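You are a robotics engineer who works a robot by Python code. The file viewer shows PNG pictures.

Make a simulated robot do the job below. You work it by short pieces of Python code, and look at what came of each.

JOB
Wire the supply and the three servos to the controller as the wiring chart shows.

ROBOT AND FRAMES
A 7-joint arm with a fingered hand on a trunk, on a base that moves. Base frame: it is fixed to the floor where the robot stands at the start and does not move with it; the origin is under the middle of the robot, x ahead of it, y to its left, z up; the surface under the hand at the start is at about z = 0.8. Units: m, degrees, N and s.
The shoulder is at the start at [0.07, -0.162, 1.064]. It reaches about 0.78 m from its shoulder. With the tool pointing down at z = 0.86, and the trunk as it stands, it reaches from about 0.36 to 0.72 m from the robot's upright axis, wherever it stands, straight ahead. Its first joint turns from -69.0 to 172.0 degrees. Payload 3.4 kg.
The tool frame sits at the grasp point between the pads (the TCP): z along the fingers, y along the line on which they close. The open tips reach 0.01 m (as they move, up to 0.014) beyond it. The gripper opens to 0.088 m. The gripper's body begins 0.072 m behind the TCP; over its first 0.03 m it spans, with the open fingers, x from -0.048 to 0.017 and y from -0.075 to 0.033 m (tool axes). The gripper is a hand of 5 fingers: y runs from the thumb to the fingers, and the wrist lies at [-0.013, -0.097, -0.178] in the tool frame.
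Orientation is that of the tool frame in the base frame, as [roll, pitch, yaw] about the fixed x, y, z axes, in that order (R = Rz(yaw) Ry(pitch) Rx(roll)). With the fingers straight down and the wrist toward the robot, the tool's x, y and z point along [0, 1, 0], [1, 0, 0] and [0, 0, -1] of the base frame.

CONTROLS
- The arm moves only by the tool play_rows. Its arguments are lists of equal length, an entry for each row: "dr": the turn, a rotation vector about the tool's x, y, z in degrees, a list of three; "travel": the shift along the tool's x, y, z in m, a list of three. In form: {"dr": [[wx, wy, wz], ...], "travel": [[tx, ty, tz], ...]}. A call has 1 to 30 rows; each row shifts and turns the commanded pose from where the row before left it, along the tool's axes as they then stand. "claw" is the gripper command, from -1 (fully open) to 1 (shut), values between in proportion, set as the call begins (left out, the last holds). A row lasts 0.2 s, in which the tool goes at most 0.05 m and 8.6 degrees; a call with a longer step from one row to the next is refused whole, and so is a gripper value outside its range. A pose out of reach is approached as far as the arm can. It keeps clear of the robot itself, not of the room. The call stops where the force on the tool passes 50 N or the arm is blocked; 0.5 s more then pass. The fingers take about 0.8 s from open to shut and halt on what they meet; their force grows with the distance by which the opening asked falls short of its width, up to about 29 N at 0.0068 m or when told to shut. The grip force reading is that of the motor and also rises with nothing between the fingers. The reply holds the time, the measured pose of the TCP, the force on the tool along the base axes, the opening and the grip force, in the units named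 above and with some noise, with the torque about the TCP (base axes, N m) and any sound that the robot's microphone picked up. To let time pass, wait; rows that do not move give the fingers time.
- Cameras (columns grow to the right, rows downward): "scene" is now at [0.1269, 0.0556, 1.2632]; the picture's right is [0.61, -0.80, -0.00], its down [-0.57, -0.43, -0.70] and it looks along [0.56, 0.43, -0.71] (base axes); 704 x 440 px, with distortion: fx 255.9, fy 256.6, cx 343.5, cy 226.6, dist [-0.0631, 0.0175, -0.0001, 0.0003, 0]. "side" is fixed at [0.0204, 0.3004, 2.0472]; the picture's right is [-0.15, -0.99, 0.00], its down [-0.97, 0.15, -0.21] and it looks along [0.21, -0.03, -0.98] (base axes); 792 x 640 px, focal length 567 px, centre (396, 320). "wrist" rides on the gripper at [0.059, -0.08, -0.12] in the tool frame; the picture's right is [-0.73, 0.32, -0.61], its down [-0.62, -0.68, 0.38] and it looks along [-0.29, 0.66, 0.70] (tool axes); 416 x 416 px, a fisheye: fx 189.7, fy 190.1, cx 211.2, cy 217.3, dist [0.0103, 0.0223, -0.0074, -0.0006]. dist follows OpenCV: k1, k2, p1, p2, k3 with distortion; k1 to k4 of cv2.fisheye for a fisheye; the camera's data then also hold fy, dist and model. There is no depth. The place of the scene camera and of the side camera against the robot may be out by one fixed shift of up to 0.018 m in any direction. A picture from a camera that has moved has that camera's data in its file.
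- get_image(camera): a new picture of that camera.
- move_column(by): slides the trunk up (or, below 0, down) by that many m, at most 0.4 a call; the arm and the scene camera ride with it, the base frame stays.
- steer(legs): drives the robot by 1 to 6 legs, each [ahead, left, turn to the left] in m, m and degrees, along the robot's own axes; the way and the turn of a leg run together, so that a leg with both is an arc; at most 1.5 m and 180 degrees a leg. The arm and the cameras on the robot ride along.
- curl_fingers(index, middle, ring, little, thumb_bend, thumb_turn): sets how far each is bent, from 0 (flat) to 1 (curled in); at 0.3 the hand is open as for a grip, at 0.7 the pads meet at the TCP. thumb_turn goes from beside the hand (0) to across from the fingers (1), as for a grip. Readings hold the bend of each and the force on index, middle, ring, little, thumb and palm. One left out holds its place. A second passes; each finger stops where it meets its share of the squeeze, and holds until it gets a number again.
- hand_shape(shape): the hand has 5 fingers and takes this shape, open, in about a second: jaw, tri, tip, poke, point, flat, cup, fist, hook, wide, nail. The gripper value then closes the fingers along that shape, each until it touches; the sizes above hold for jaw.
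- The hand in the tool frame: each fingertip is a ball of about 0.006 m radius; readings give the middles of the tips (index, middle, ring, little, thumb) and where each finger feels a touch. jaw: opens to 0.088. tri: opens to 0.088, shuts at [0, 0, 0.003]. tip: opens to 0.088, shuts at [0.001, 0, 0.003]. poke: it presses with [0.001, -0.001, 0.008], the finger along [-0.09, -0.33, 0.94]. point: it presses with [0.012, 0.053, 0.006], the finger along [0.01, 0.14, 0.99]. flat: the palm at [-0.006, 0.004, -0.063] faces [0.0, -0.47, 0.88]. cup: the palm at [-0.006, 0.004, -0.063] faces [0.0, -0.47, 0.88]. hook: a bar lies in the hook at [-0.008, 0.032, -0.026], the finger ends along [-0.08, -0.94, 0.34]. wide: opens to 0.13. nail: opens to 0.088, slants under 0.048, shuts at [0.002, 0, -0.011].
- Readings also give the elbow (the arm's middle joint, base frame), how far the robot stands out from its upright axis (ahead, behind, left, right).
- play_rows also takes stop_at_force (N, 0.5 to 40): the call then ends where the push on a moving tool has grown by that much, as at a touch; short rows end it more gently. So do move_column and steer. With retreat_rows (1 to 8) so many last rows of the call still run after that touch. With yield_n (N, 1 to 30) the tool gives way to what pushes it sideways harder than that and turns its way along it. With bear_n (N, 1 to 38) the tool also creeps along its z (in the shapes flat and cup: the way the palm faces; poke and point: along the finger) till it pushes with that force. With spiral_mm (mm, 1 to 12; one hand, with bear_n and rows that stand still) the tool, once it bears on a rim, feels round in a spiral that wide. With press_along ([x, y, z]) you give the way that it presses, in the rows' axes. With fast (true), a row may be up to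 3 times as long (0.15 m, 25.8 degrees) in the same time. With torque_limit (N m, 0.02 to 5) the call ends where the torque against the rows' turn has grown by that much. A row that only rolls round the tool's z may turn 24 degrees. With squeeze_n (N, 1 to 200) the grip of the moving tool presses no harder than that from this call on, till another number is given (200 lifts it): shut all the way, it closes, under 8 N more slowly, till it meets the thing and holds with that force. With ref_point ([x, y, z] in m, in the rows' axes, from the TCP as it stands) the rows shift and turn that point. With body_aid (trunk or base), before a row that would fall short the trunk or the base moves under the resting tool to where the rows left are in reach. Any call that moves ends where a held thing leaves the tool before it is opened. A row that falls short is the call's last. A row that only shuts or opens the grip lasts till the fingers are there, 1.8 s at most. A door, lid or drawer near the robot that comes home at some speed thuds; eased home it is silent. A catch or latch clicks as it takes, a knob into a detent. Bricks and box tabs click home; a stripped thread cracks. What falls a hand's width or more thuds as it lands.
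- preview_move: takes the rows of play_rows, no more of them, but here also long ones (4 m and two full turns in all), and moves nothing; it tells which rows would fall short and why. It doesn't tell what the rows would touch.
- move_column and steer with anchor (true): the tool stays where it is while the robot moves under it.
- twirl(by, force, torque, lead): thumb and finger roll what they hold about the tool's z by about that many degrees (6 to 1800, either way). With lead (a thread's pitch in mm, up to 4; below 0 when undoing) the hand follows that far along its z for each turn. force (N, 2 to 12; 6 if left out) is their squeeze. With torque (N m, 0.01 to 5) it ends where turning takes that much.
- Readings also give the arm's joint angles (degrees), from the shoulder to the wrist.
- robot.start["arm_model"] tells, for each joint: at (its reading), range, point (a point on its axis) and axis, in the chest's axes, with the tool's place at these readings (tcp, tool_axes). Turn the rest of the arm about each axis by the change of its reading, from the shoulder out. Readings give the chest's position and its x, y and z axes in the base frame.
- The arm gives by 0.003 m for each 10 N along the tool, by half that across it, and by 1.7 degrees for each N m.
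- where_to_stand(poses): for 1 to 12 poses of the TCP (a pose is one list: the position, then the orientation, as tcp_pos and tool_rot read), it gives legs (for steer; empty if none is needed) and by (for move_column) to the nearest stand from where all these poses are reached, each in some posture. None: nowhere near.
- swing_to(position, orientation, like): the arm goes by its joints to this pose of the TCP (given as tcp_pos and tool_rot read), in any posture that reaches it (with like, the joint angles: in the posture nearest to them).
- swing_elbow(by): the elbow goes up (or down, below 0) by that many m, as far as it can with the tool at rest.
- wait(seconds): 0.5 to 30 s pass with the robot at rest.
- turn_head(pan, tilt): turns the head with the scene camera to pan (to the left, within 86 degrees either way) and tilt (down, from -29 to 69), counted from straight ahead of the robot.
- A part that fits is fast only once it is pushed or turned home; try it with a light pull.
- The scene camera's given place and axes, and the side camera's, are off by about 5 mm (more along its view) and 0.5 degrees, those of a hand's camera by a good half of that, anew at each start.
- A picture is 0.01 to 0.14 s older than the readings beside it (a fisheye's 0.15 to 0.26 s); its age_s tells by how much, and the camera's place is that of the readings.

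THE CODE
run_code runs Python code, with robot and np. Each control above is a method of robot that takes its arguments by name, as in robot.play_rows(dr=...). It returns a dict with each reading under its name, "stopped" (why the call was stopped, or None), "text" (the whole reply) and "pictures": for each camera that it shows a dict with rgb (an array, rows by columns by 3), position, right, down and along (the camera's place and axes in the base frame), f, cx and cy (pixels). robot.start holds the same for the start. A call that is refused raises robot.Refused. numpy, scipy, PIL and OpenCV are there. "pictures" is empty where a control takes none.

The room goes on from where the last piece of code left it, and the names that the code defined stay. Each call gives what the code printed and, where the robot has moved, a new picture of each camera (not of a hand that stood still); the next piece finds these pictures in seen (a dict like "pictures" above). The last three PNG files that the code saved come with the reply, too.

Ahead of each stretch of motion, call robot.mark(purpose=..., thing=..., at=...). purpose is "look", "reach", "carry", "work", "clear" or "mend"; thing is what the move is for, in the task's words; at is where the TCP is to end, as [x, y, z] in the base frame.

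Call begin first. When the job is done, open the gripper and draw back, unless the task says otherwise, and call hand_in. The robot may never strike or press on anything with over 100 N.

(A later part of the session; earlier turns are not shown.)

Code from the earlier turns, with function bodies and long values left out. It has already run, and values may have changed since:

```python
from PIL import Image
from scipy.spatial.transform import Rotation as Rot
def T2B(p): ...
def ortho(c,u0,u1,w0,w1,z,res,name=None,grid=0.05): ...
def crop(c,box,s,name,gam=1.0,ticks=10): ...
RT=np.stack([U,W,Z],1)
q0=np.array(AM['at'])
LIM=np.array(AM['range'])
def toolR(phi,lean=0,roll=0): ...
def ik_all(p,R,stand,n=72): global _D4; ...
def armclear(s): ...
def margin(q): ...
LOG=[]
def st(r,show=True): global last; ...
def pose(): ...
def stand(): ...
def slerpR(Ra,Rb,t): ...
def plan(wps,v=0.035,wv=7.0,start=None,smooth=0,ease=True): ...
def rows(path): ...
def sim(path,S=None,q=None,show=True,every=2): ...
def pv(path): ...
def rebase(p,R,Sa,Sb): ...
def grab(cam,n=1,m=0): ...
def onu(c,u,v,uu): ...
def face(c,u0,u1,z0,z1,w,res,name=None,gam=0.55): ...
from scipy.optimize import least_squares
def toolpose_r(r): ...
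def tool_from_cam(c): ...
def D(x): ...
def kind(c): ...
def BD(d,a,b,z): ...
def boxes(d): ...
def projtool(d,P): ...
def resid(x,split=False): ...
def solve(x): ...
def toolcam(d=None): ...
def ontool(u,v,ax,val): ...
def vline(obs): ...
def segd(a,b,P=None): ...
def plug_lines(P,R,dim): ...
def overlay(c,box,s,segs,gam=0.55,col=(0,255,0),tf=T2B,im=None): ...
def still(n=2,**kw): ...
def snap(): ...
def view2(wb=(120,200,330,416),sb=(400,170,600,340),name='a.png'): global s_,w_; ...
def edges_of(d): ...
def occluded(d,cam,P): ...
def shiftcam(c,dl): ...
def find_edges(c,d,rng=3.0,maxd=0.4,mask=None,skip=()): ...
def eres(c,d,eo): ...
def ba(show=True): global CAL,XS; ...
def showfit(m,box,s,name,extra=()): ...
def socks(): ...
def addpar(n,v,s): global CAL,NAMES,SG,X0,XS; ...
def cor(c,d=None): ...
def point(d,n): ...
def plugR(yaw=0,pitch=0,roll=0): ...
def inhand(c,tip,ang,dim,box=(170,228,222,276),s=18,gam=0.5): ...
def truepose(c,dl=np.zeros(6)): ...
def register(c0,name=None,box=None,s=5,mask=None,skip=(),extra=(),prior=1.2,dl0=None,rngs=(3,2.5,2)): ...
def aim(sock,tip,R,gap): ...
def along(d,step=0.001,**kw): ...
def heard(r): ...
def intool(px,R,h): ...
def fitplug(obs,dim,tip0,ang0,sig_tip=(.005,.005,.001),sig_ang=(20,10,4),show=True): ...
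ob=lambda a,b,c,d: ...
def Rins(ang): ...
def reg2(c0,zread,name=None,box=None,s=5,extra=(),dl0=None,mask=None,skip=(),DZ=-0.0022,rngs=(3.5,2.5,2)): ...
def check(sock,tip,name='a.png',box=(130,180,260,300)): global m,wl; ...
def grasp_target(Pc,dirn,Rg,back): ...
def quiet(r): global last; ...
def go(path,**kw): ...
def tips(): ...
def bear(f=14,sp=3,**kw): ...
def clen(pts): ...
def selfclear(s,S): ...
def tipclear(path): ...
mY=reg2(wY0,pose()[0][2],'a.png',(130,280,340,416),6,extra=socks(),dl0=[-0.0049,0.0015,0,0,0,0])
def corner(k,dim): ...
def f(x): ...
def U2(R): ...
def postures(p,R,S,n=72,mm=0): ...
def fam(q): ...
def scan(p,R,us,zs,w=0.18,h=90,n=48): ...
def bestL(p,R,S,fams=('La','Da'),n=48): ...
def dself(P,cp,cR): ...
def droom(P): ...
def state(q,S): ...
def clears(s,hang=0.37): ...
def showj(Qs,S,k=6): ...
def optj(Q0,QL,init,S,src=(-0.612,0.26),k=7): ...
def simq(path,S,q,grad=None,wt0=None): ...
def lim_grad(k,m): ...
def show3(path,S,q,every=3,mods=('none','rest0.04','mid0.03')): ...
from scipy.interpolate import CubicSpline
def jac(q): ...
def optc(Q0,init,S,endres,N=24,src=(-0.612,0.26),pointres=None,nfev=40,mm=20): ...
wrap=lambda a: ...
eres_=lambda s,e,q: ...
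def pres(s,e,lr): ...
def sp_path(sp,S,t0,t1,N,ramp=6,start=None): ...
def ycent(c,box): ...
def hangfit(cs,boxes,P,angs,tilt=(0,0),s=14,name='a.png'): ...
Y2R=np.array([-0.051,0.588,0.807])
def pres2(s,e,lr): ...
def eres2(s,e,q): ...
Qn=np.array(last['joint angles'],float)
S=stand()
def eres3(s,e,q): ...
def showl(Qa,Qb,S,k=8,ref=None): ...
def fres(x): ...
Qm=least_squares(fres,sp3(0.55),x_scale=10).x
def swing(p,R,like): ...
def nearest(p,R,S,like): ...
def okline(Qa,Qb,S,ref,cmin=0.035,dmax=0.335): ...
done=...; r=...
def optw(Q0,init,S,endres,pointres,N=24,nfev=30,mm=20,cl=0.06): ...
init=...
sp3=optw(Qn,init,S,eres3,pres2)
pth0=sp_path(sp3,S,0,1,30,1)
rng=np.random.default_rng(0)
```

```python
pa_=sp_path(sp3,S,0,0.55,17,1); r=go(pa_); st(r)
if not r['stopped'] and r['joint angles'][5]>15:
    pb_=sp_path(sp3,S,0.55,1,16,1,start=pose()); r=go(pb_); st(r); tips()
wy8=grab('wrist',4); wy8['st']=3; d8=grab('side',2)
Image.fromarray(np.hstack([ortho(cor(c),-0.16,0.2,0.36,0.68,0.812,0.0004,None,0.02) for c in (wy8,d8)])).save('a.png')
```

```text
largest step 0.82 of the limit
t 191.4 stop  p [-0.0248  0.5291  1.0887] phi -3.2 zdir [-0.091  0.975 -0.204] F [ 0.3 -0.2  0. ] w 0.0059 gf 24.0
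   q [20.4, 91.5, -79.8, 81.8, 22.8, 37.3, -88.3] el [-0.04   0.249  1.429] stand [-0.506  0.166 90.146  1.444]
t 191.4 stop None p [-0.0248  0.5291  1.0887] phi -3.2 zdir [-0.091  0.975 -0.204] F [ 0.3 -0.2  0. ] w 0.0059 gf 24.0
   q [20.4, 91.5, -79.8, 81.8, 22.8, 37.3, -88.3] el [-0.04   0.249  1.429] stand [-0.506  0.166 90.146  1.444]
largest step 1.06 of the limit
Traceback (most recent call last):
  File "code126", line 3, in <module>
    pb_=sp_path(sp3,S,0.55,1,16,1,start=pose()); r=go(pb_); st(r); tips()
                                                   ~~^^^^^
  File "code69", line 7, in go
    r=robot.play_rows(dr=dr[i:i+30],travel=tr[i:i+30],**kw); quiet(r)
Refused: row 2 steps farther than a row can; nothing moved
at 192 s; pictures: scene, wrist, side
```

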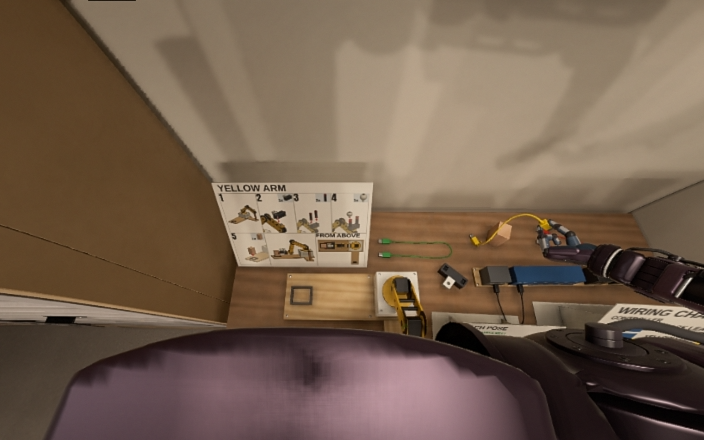

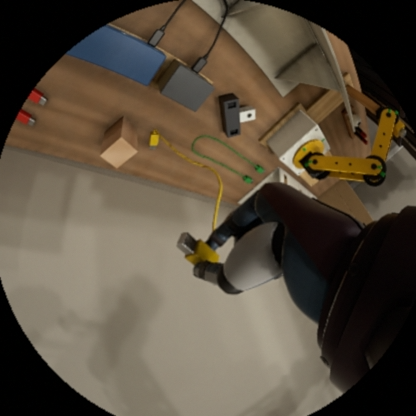

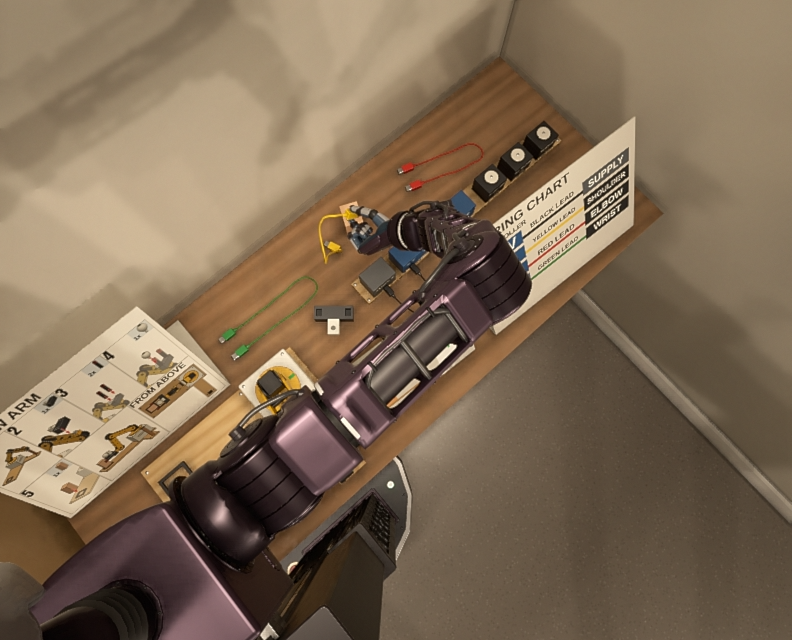

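```python
pb_=sp_path(sp3,S,0.55,1,19,1,start=pose()); r=go(pb_); st(r); tips()
wy8=grab('wrist',4); wy8['st']=3; d8=grab('side',2); s8=grab('scene',2)
Image.fromarray(np.hstack([ortho(cor(c),-0.12,0.12,0.42,0.68,0.812,0.0004,None,0.02) for c in (wy8,d8,s8)])).save('a.png')
```

```text
largest step 0.88 of the limit
t 195.9 stop  p [0.1181 0.4616 1.0205] phi 90.2 zdir [-0.012 -0.007 -1.   ] F [-0.2  0.1  0.9] w 0.0055 gf 24.3
   q [29.6, 82.1, -76.0, 73.7, -133.9, 48.3, -66.0] el [-0.048  0.277  1.386] stand [-0.506  0.166 90.146  1.444]
t 195.9 stop None p [0.1181 0.4616 1.0205] phi 90.2 zdir [-0.012 -0.007 -1.   ] F [-0.2  0.1  0.9] w 0.0055 gf 24.3
   q [29.6, 82.1, -76.0, 73.7, -133.9, 48.3, -66.0] el [-0.048  0.277  1.386] stand [-0.506  0.166 90.146  1.444]
   tips [0.0008, 0.0089, 0.0038] [0.0024, -0.0129, 0.0016] touch [[0.0012, 0.0063, 0.0048], None, None, None, [0.0016, -0.0091, 0.0032]] [22.2, 0.0, 0.0, 0.0, 22.2, 0.1]
at 196 s; pictures: scene, wrist, side, a.png
```

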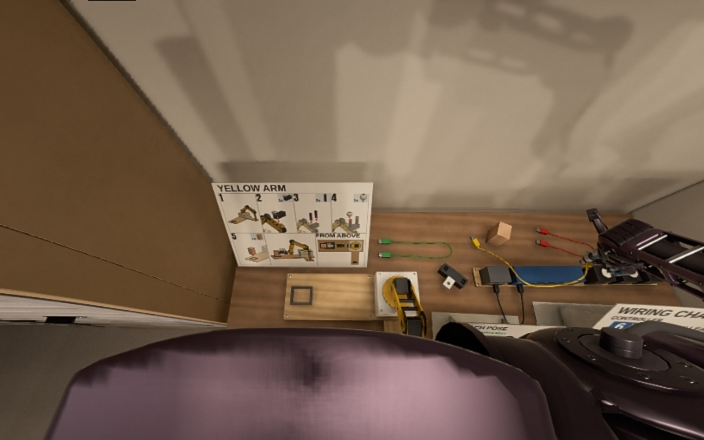

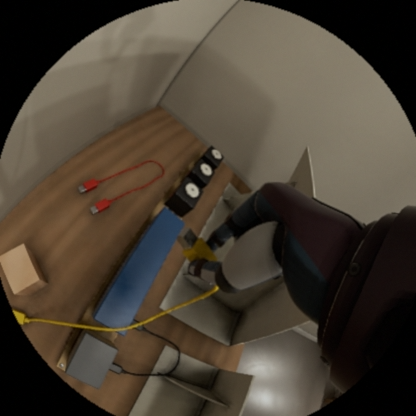

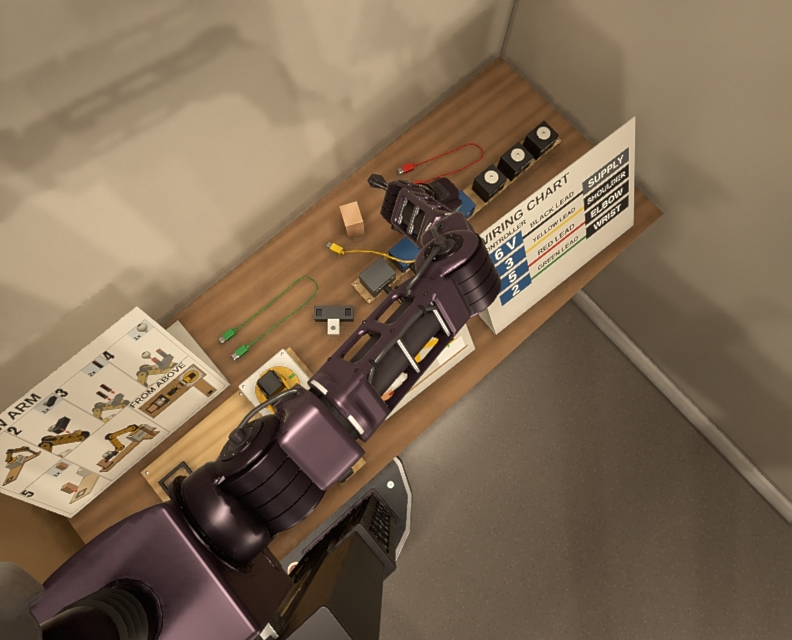

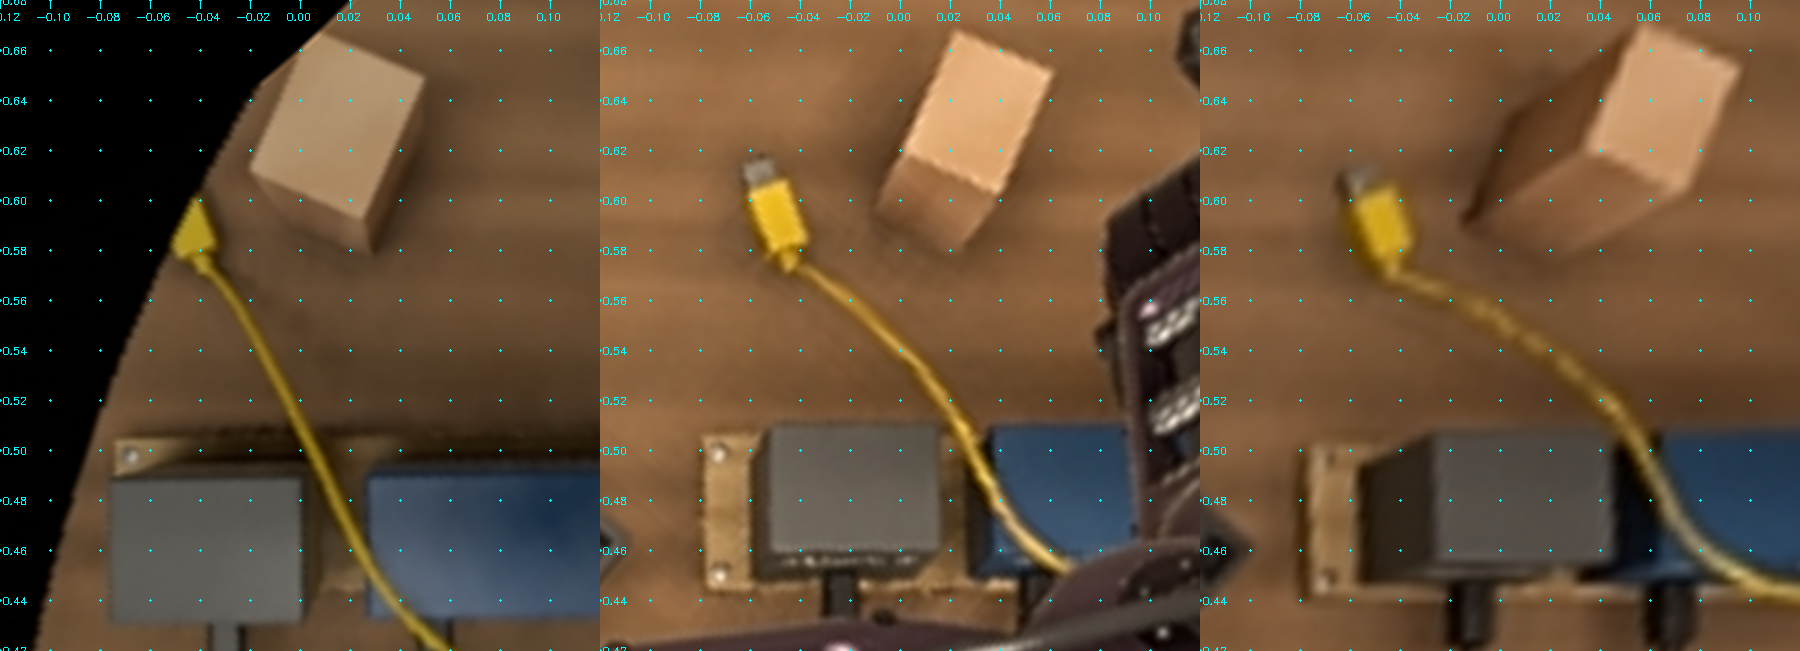

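```python
S=stand(); S2=(S[0],S[1],S[2],1.33); print([round(clears(state(np.array(last['joint angles'],float),(S[0],S[1],S[2],z)))[0],3) for z in np.linspace(S[3],1.33,6)])
r=robot.move_column(by=1.33-S[3]); st(r); tips()
wy9=grab('wrist',8); wy9['st']=3
crop(wy9,(165,222,230,285),14,'b.png',0.5,5)
m=reg2(wy9,pose()[0][2],'a.png',(60,130,280,416),4,extra=socks(),dl0=mY['dl'])
```

```text
[np.float64(0.055), np.float64(0.055), np.float64(0.058), np.float64(0.054), np.float64(0.054), np.float64(0.058)]
t 198.2 stop None p [0.1179 0.4631 0.9082] phi 90.1 zdir [-0.016 -0.007 -1.   ] F [-0.5  0.3  0.4] w 0.0062 gf 23.8
   q [28.3, 82.1, -74.5, 73.7, -134.0, 48.4, -66.2] el [-0.044  0.275  1.276] stand [-0.506  0.165 90.146  1.332]
   tips [0.0008, 0.008, 0.004] [-0.0051, -0.0121, 0.0018] touch [[-0.0001, 0.0056, 0.0028], None, None, None, [-0.0041, -0.009, 0.0017]] [24.4, 0.1, 0.1, 0.1, 24.5, 0.1]
reg [-3.75  2.29 -2.25 -0.3  -0.24 -0.15] n 205 mad 0.45
at 198 s; pictures: scene, wrist, side, b.png, a.png
```

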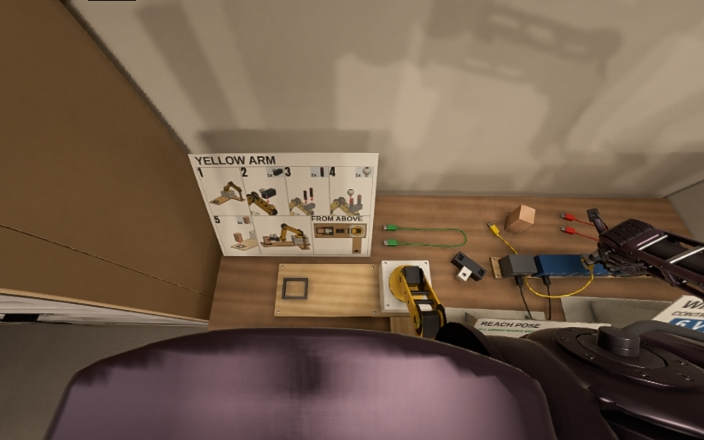

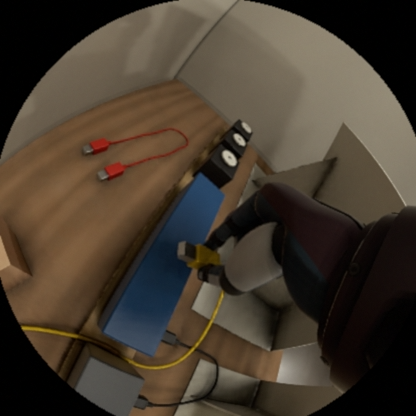

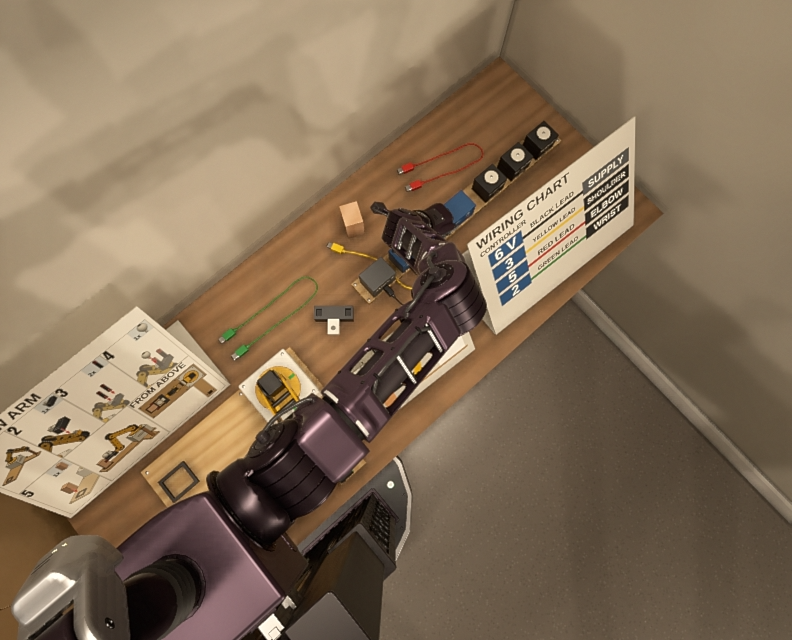

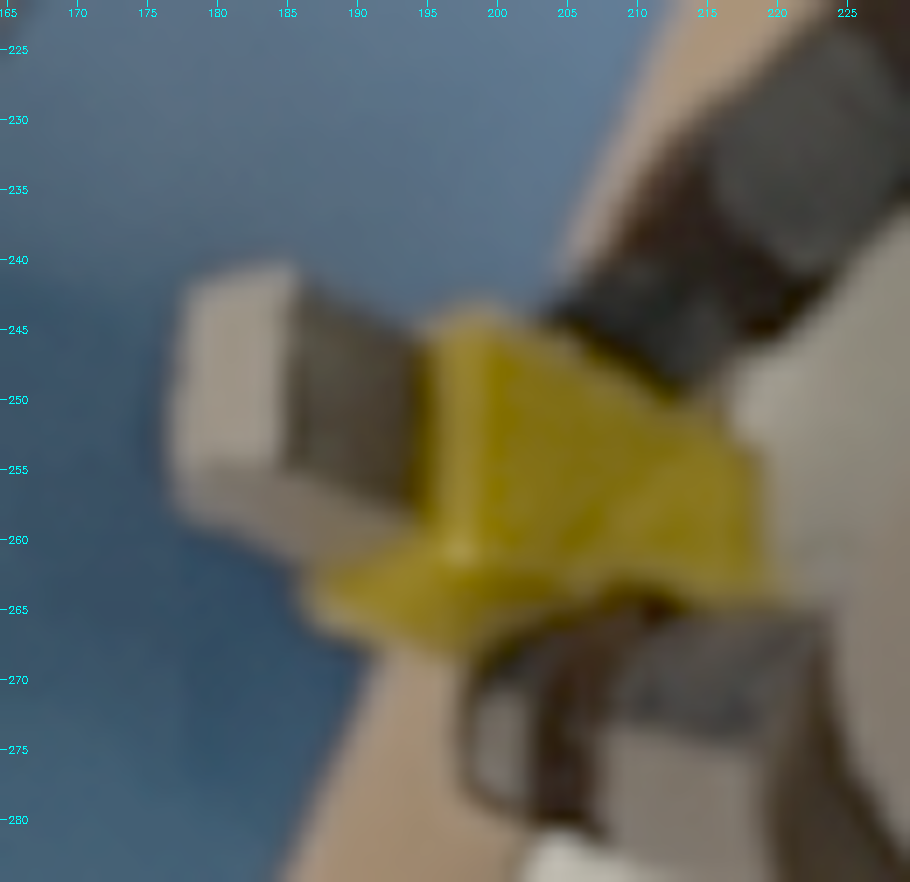

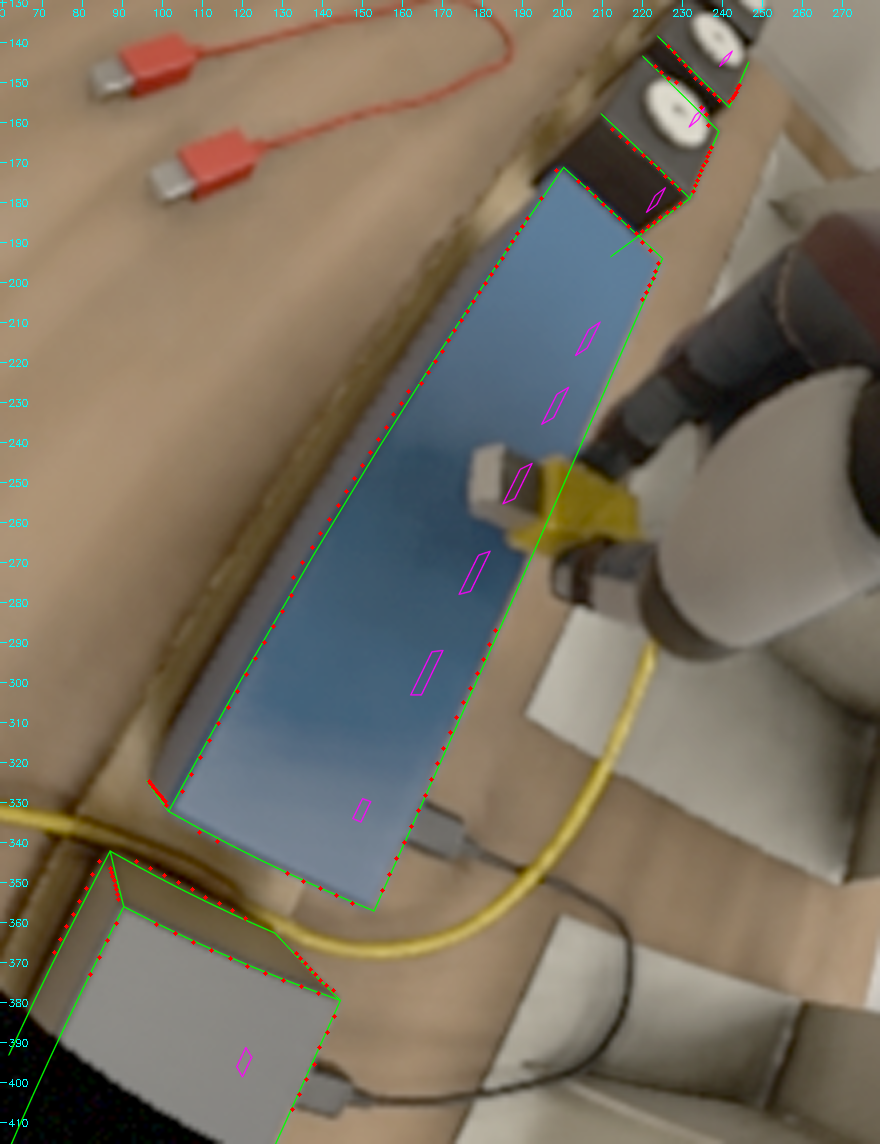

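```python
for i in range(6):
    r=robot.wait(seconds=0.5); st(r,False); print(r['clock'],r['fingertips'][0],r['fingertips'][4],r['bend'],r['finger forces'][0],r['width'])
wy9=grab('wrist',8); wy9['st']=3
crop(wy9,(165,222,230,285),14,'b.png',0.5,5)
```

```text
198.7 [0.0008, 0.008, 0.004] [-0.0024, -0.0141, 0.003] [0.67, 1.0, 1.0, 1.0, 0.63, 1.0] 24.5 0.0062
199.6 [0.0008, 0.008, 0.004] [0.0084, -0.0114, 0.0026] [0.67, 1.0, 1.0, 1.0, 0.64, 0.97] 22.3 0.0061
200.1 [0.0008, 0.008, 0.004] [0.0072, -0.0121, 0.0025] [0.66, 1.0, 1.0, 1.0, 0.64, 0.97] 24.1 0.0061
200.6 [0.001, 0.0086, 0.0041] [0.0031, -0.0136, 0.0023] [0.66, 1.0, 1.0, 1.0, 0.63, 1.0] 24.9 0.0058
201.4 [0.0033, 0.0027, 0.0021] [-0.0151, -0.0098, -0.0008] [0.71, 1.0, 1.0, 1.0, 0.64, 1.0] 25.4 0.0045
202.3 [0.0038, -0.0135, -0.004] [-0.0038, 0.0052, -0.0024] [0.77, 0.97, 0.98, 0.99, 0.83, 1.0] 0.0 0.0012
at 204 s; pictures: scene, wrist, side, b.png
```

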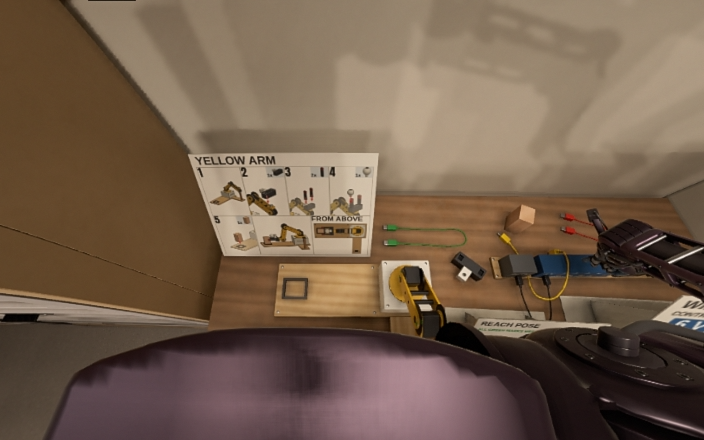

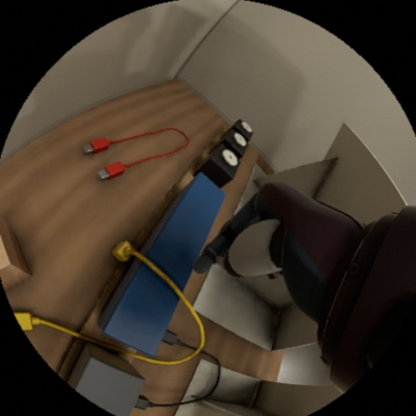

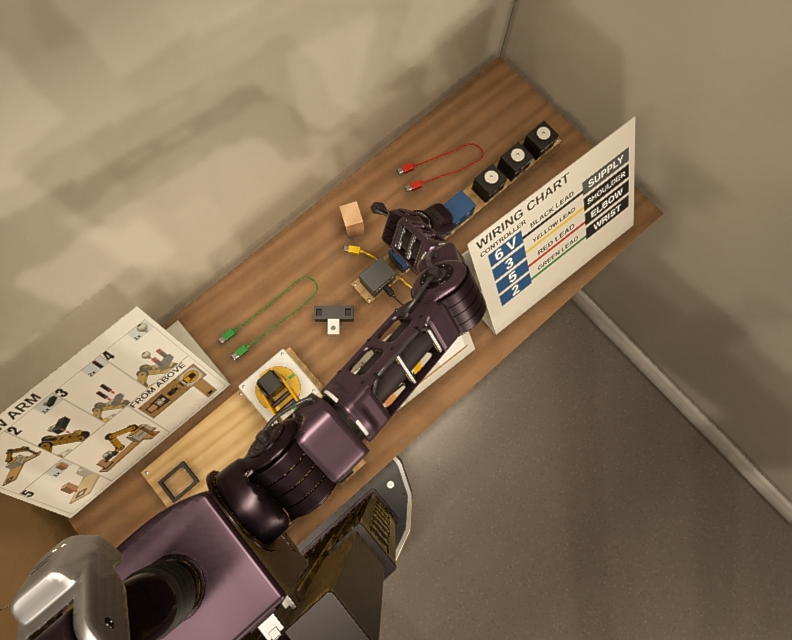

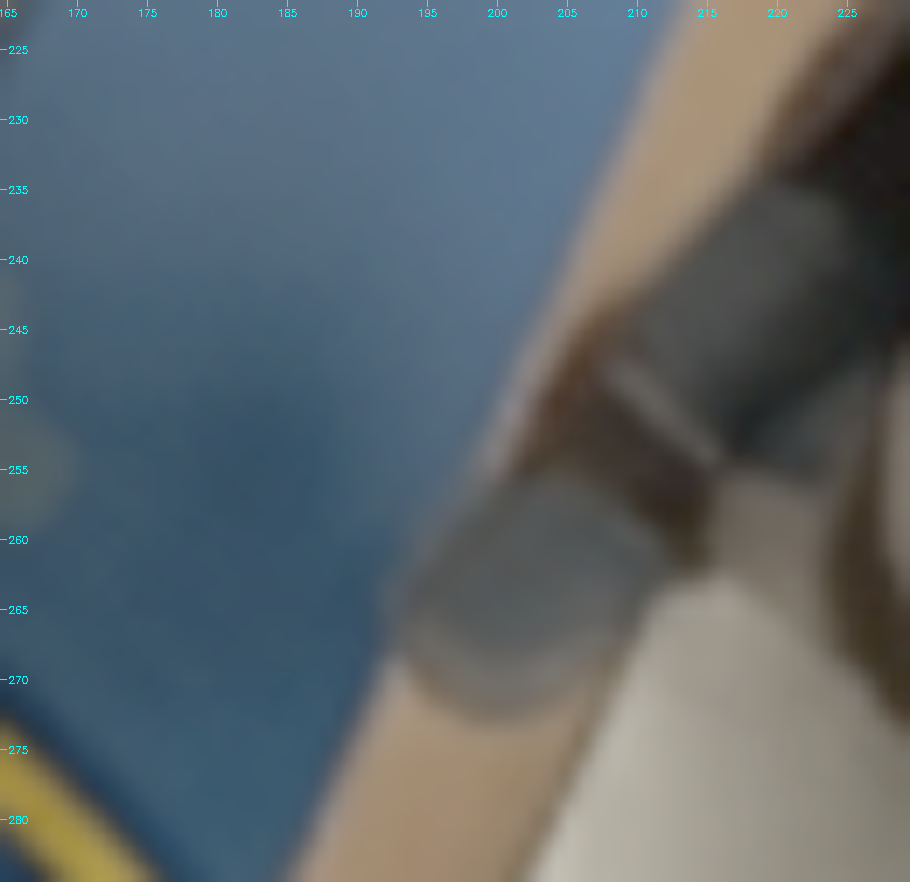

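```python
print(last['text'].split('\n')[-4:])
prev=None
for L in LOG:
    if prev==L['clock']: continue
    prev=L['clock']
    if L['finger_force']>1 or L['clock']>201: print(L['clock'],L['shape'],'%.0f'%L['finger_force'],'w%.1f'%(L['width']*1e3),(np.array(L['fingertips'][0])*1e3).round(1),(np.array(L['fingertips'][4])*1e3).round(1),L['bend'][5],end=' | ')
wm=grab('wrist',6); wm['st']=3; dm=grab('side',4); sm=grab('scene',4)
Image.fromarray(np.hstack([crop(wm,(0,220,220,416),4.5,None,0.6,20)[:880],crop(sm,(485,200,605,310),8,None,0.6,10)[:880]])).save('a.png')
```

```text
['chest position: [-0.1311, 0.5161, 1.3316]', 'chest axes: [[0.8439, 0.5365, 0.0], [-0.5365, 0.8439, 0.0028], [0.0014, -0.0023, 1.0]]', 'head pan, tilt: [0.0, 65.9]', 'stops so far: 1']
26.3 tip 20 w9.3 [ 0.6 10.6  2.9] [ -0.4 -10.2   2.5] 1.0 | 29.6 tip 20 w9.2 [ 0.6 10.6  2.9] [  1.4 -10.    1.1] 1.0 | 31.6 tip 20 w9.2 [ 0.6 10.6  2.9] [  1.4 -10.    1.1] 1.0 | 36.2 tip 20 w9.2 [ 0.6 10.6  2.9] [  1.4 -10.    1.1] 1.0 | 42.3 tip 20 w9.2 [ 0.6 10.6  2.9] [  1.4 -10.    1.1] 1.0 | 44.0 tip 20 w9.2 [ 0.6 10.6  2.9] [  1.4 -10.    1.1] 1.0 | 45.4 tip 20 w9.3 [ 0.6 10.6  2.9] [  1.9 -10.4   1.7] 1.0 | 48.4 tip 20 w9.3 [ 0.6 10.6  2.9] [  1.9 -10.4   1.7] 1.0 | 50.9 tip 20 w9.3 [ 0.6 10.6  2.9] [  1.9 -10.4   1.7] 1.0 | 52.6 tip 29 w8.5 [0.7 8.4 2.6] [  1.  -10.4   1.9] 1.0 | 58.3 tip 29 w8.4 [1.3 9.8 2.7] [ 0.  -9.4  1.8] 1.0 | 59.9 tip 28 w8.3 [1.3 9.8 2.7] [ 0.  -9.4  1.8] 1.0 | 61.1 tip 28 w8.2 [1.3 9.8 2.7] [-1.5 -9.2  2.2] 1.0 | 62.5 tip 29 w8.3 [1.3 9.8 2.7] [  2.1 -10.5   2.1] 1.0 | 63.6 tip 30 w8.4 [1.3 9.8 2.7] [  2.8 -10.6   1.9] 1.0 | 70.2 tip 25 w8.1 [2.5 9.8 3.7] [-5.1 -9.4  1.7] 1.0 | 71.2 tip 9 w8.3 [-0.3 11.1  3. ] [  4.2 -10.    2.3] 1.0 | 72.1 tip 14 w8.6 [ 2.6 11.8  3.6] [ -0.3 -10.3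   1.8] 1.0 | 73.0 tip 14 w8.4 [ 0.6 11.2  4.3] [ 2.3 -9.1  3. ] 1.0 | 75.1 tip 18 w8.4 [0.7 9.5 2.9] [  1.  -10.3   2.5] 1.0 | 77.7 tip 22 w7.9 [0.7 9.5 2.9] [ -1.2 -10.    2.4] 1.0 | 94.8 tip 22 w7.2 [0.7 9.5 2.9] [  0.8 -10.7   3.2] 1.0 | 95.7 tip 22 w7.2 [0.7 9.5 2.9] [  1.7 -10.9   2.3] 1.0 | 98.0 tip 22 w7.2 [0.7 9.5 2.9] [ 0.  -9.4  2. ] 1.0 | 99.7 tip 22 w7.2 [0.7 9.5 2.9] [  6.3 -10.2   2.2] 0.98 | 102.8 tip 14 w8.4 [0.7 9.5 2.9] [  0.7 -10.7   2.4] 1.0 | 105.4 tip 15 w8.4 [0.7 9.5 2.9] [ -0.7 -10.2   1.3] 1.0 | 108.1 tip 15 w6.9 [2.1 6.9 2.9] [ 3.9 -7.3  1.7] 1.0 | 109.4 tip 15 w6.8 [3.  6.7 2.5] [ 3.9 -7.3  1.7] 0.99 | 116.5 tip 12 w8.7 [0.6 8.  3.1] [ -0.1 -13.1   2.2] 1.0 | 120.0 tip 24 w5.5 [0.7 8.2 4.2] [ -0.2 -12.2   2. ] 1.0 | 122.5 tip 24 w5.4 [0.7 8.2 4.2] [ -0.2 -12.2   2. ] 1.0 | 136.4 tip 29 w5.4 [0.6 8.9 3.7] [-0.2 -9.5  2.3] 1.0 | 137.0 tip 29 w5.4 [0.6 8.9 3.7] [  1.2 -10.4   1.7] 1.0 | 156.7 tip 12 w9.2 [0.9 9.2 4.2] [  0.  -13.8   2.6] 1.0 | 158.4 tip 12 w8.5 [0.9 9.2 4.2] [  0.  -12.4   1.4] 1.0 | 163.0 tip 23 w6.7 [0.9 9.2 4.2] [  1.  -12.3   2. ] 1.0 | 170.4 tip 24 w6.6 [0.9 9.2 4.2] [  0.8 -12.7   1.5] 1.0 | 176.5 tip 24 w6.1 [0.9 9.2 4.2] [  0.4 -12.    1.8] 1.0 | 185.5 tip 24 w5.9 [ 0.4 10.   3.9] [  3.6 -12.1   2.5] 1.0 | 187.6 tip 24 w5.9 [0.1 9.4 4.9] [ -0.2 -12.1   1.8] 1.0 | 191.4 tip 24 w5.9 [0.1 9.4 4.9] [ -1.4 -12.1   2. ] 1.0 | 195.9 tip 24 w5.5 [0.8 8.9 3.8] [  2.4 -12.9   1.6] 1.0 | 198.2 tip 24 w6.2 [0.8 8.  4. ] [ -5.1 -12.1   1.8] 1.0 | 198.7 tip 24 w6.2 [0.8 8.  4. ] [ -2.4 -14.1   3. ] 1.0 | 199.6 tip 24 w6.1 [0.8 8.  4. ] [  8.4 -11.4   2.6] 0.97 | 200.1 tip 24 w6.1 [0.8 8.  4. ] [  7.2 -12.1   2.5] 0.97 | 200.6 tip 24 w5.8 [1.  8.6 4.1] [  3.1 -13.6   2.3] 1.0 | 201.4 tip 24 w4.5 [3.3 2.7 2.1] [-15.1  -9.8  -0.8] 1.0 | 202.3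 tip 0 w1.2 [  3.8 -13.5  -4. ] [-3.8  5.2 -2.4] 1.0 |
at 204 s; pictures: a.png
```

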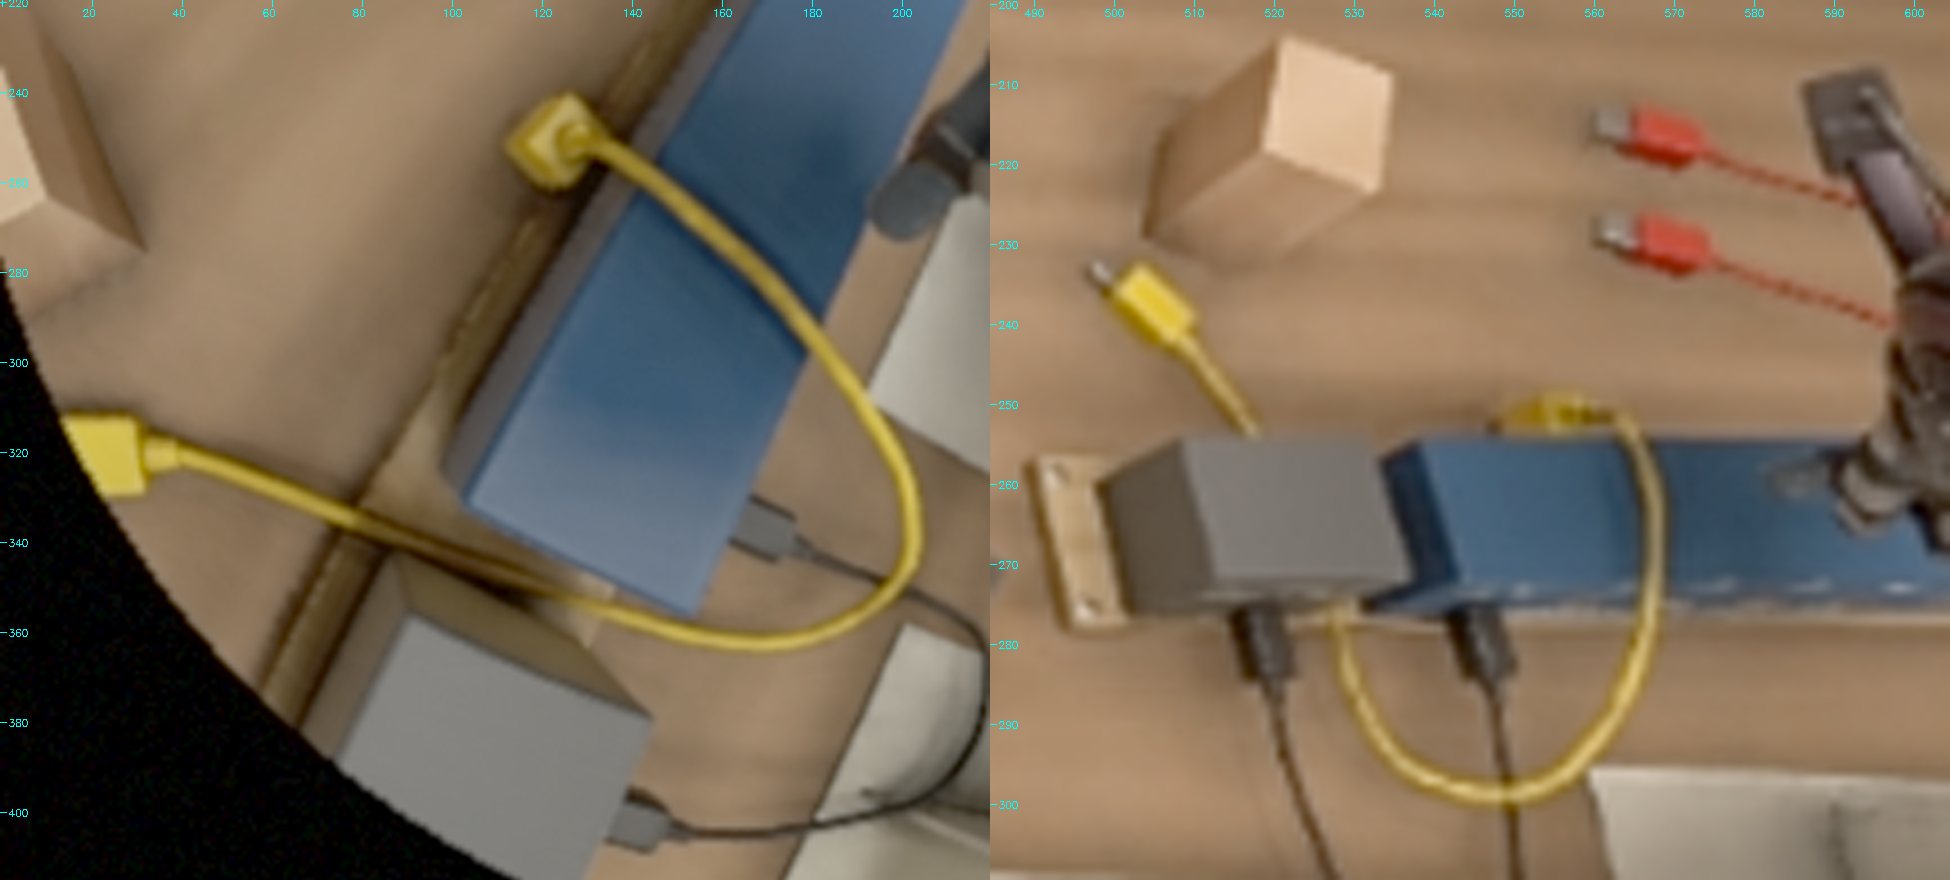

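```python
m=reg2(wm,pose()[0][2],None,dl0=m['dl'])
cw=shiftcam(cor(wm),m['dl'])
Image.fromarray(np.hstack([ortho(c,-0.07,0.13,0.48,0.68,0.8135,0.00032,None,0.02) for c in (cw,cor(dm),cor(sm))])).save('a.png')
Image.fromarray(np.hstack([crop(dm,(330,195,385,265),12,None,0.7,5),crop(sm,(490,195,545,265),12,None,0.7,5)])).save('b.png')
```

```text
reg [-3.99  1.82 -2.77 -0.31 -0.29 -0.1 ] n 208 mad 0.45
at 204 s; pictures: a.png, b.png
```

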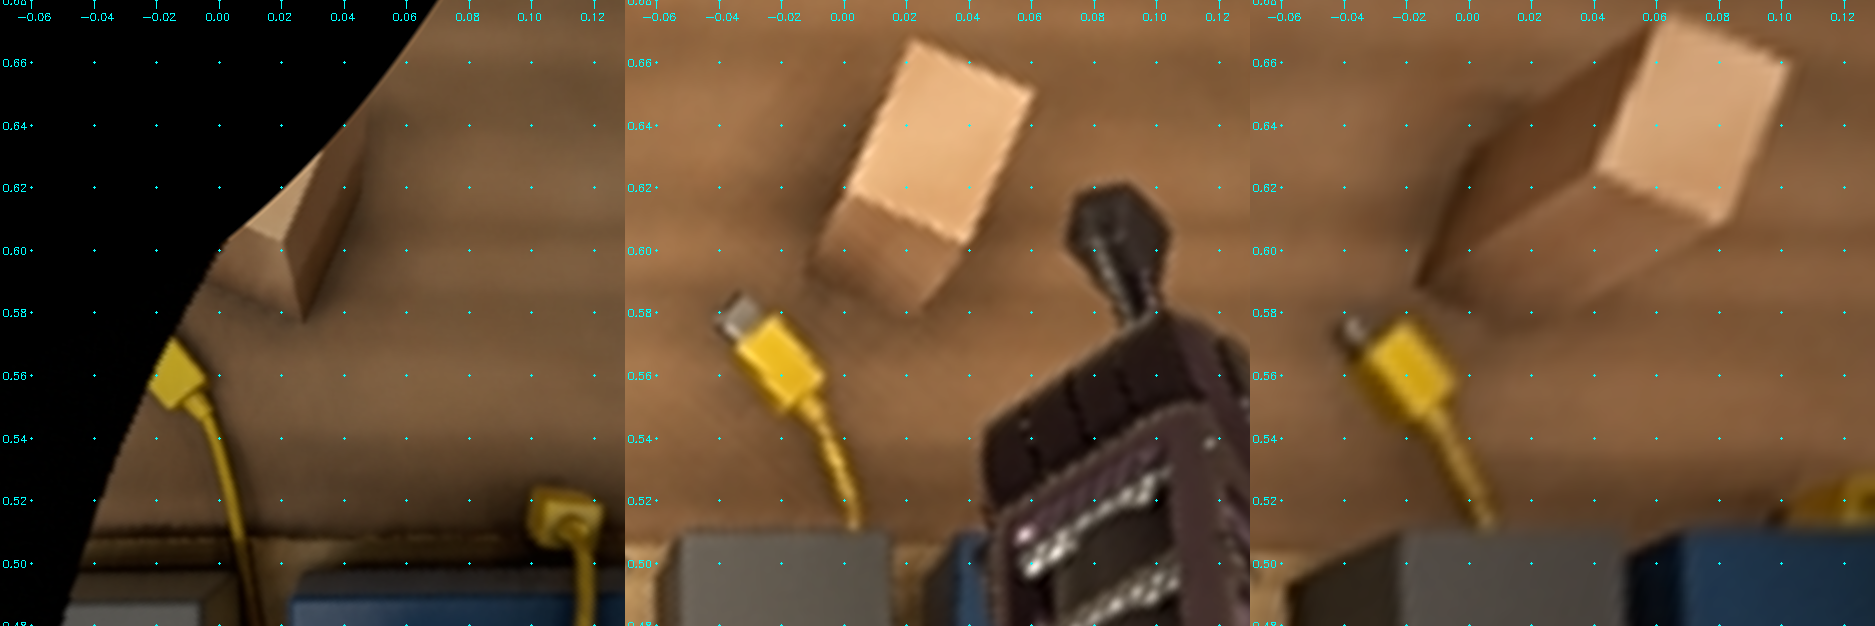

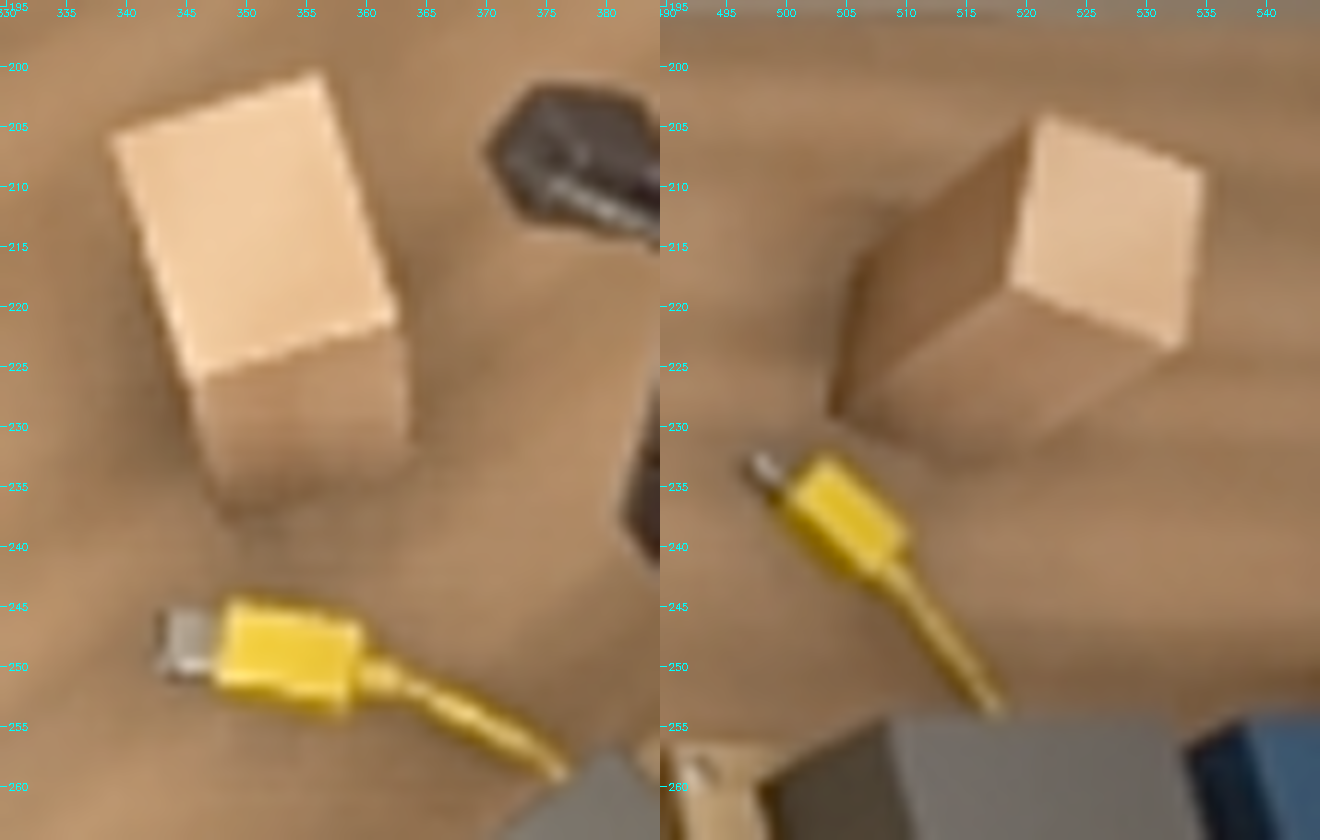

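```python
robot.mark(purpose='mend',thing='yellow lead, regrip after the plug slipped',at=T2B([-0.03,0.5515,0.81]).tolist())
r=robot.hand_shape(shape='tri'); st(r); print(r['fingertips'],r['bend'])
wt0=grab('wrist',3)
print([ontool(*px,0,0.005).round(3) for px in [(268,184),(250,197),(232,212),(215,224)]])
crop(wt0,(140,140,330,330),5,'a.png',0.55,10)
```

```text
t 204.5 stop None p [0.1181 0.4622 0.9066] phi 90.2 zdir [-0.014 -0.007 -1.   ] F [ 0.2 -0.7 -0.9] w 0.0799 gf 0.1
   q [28.2, 82.0, -74.5, 73.5, -134.0, 48.3, -66.2] el [-0.048  0.278  1.274] stand [-0.506  0.165 90.146  1.332]
[[0.0061, 0.0442, 0.004], [-0.007, 0.0423, 0.0042], [-0.0203, -0.0055, -0.047], [-0.0305, -0.0068, -0.0519], [-0.0007, -0.0439, 0.0033]] [0.34, 0.37, 0.96, 0.96, 0.32, 0.99]
[array([ 0.005,  0.042, -0.06 ]), array([ 0.005,  0.04 , -0.042]), array([ 0.005,  0.033, -0.023]), array([ 0.005,  0.03 , -0.002])]
at 205 s; pictures: scene, wrist, side, a.png
```

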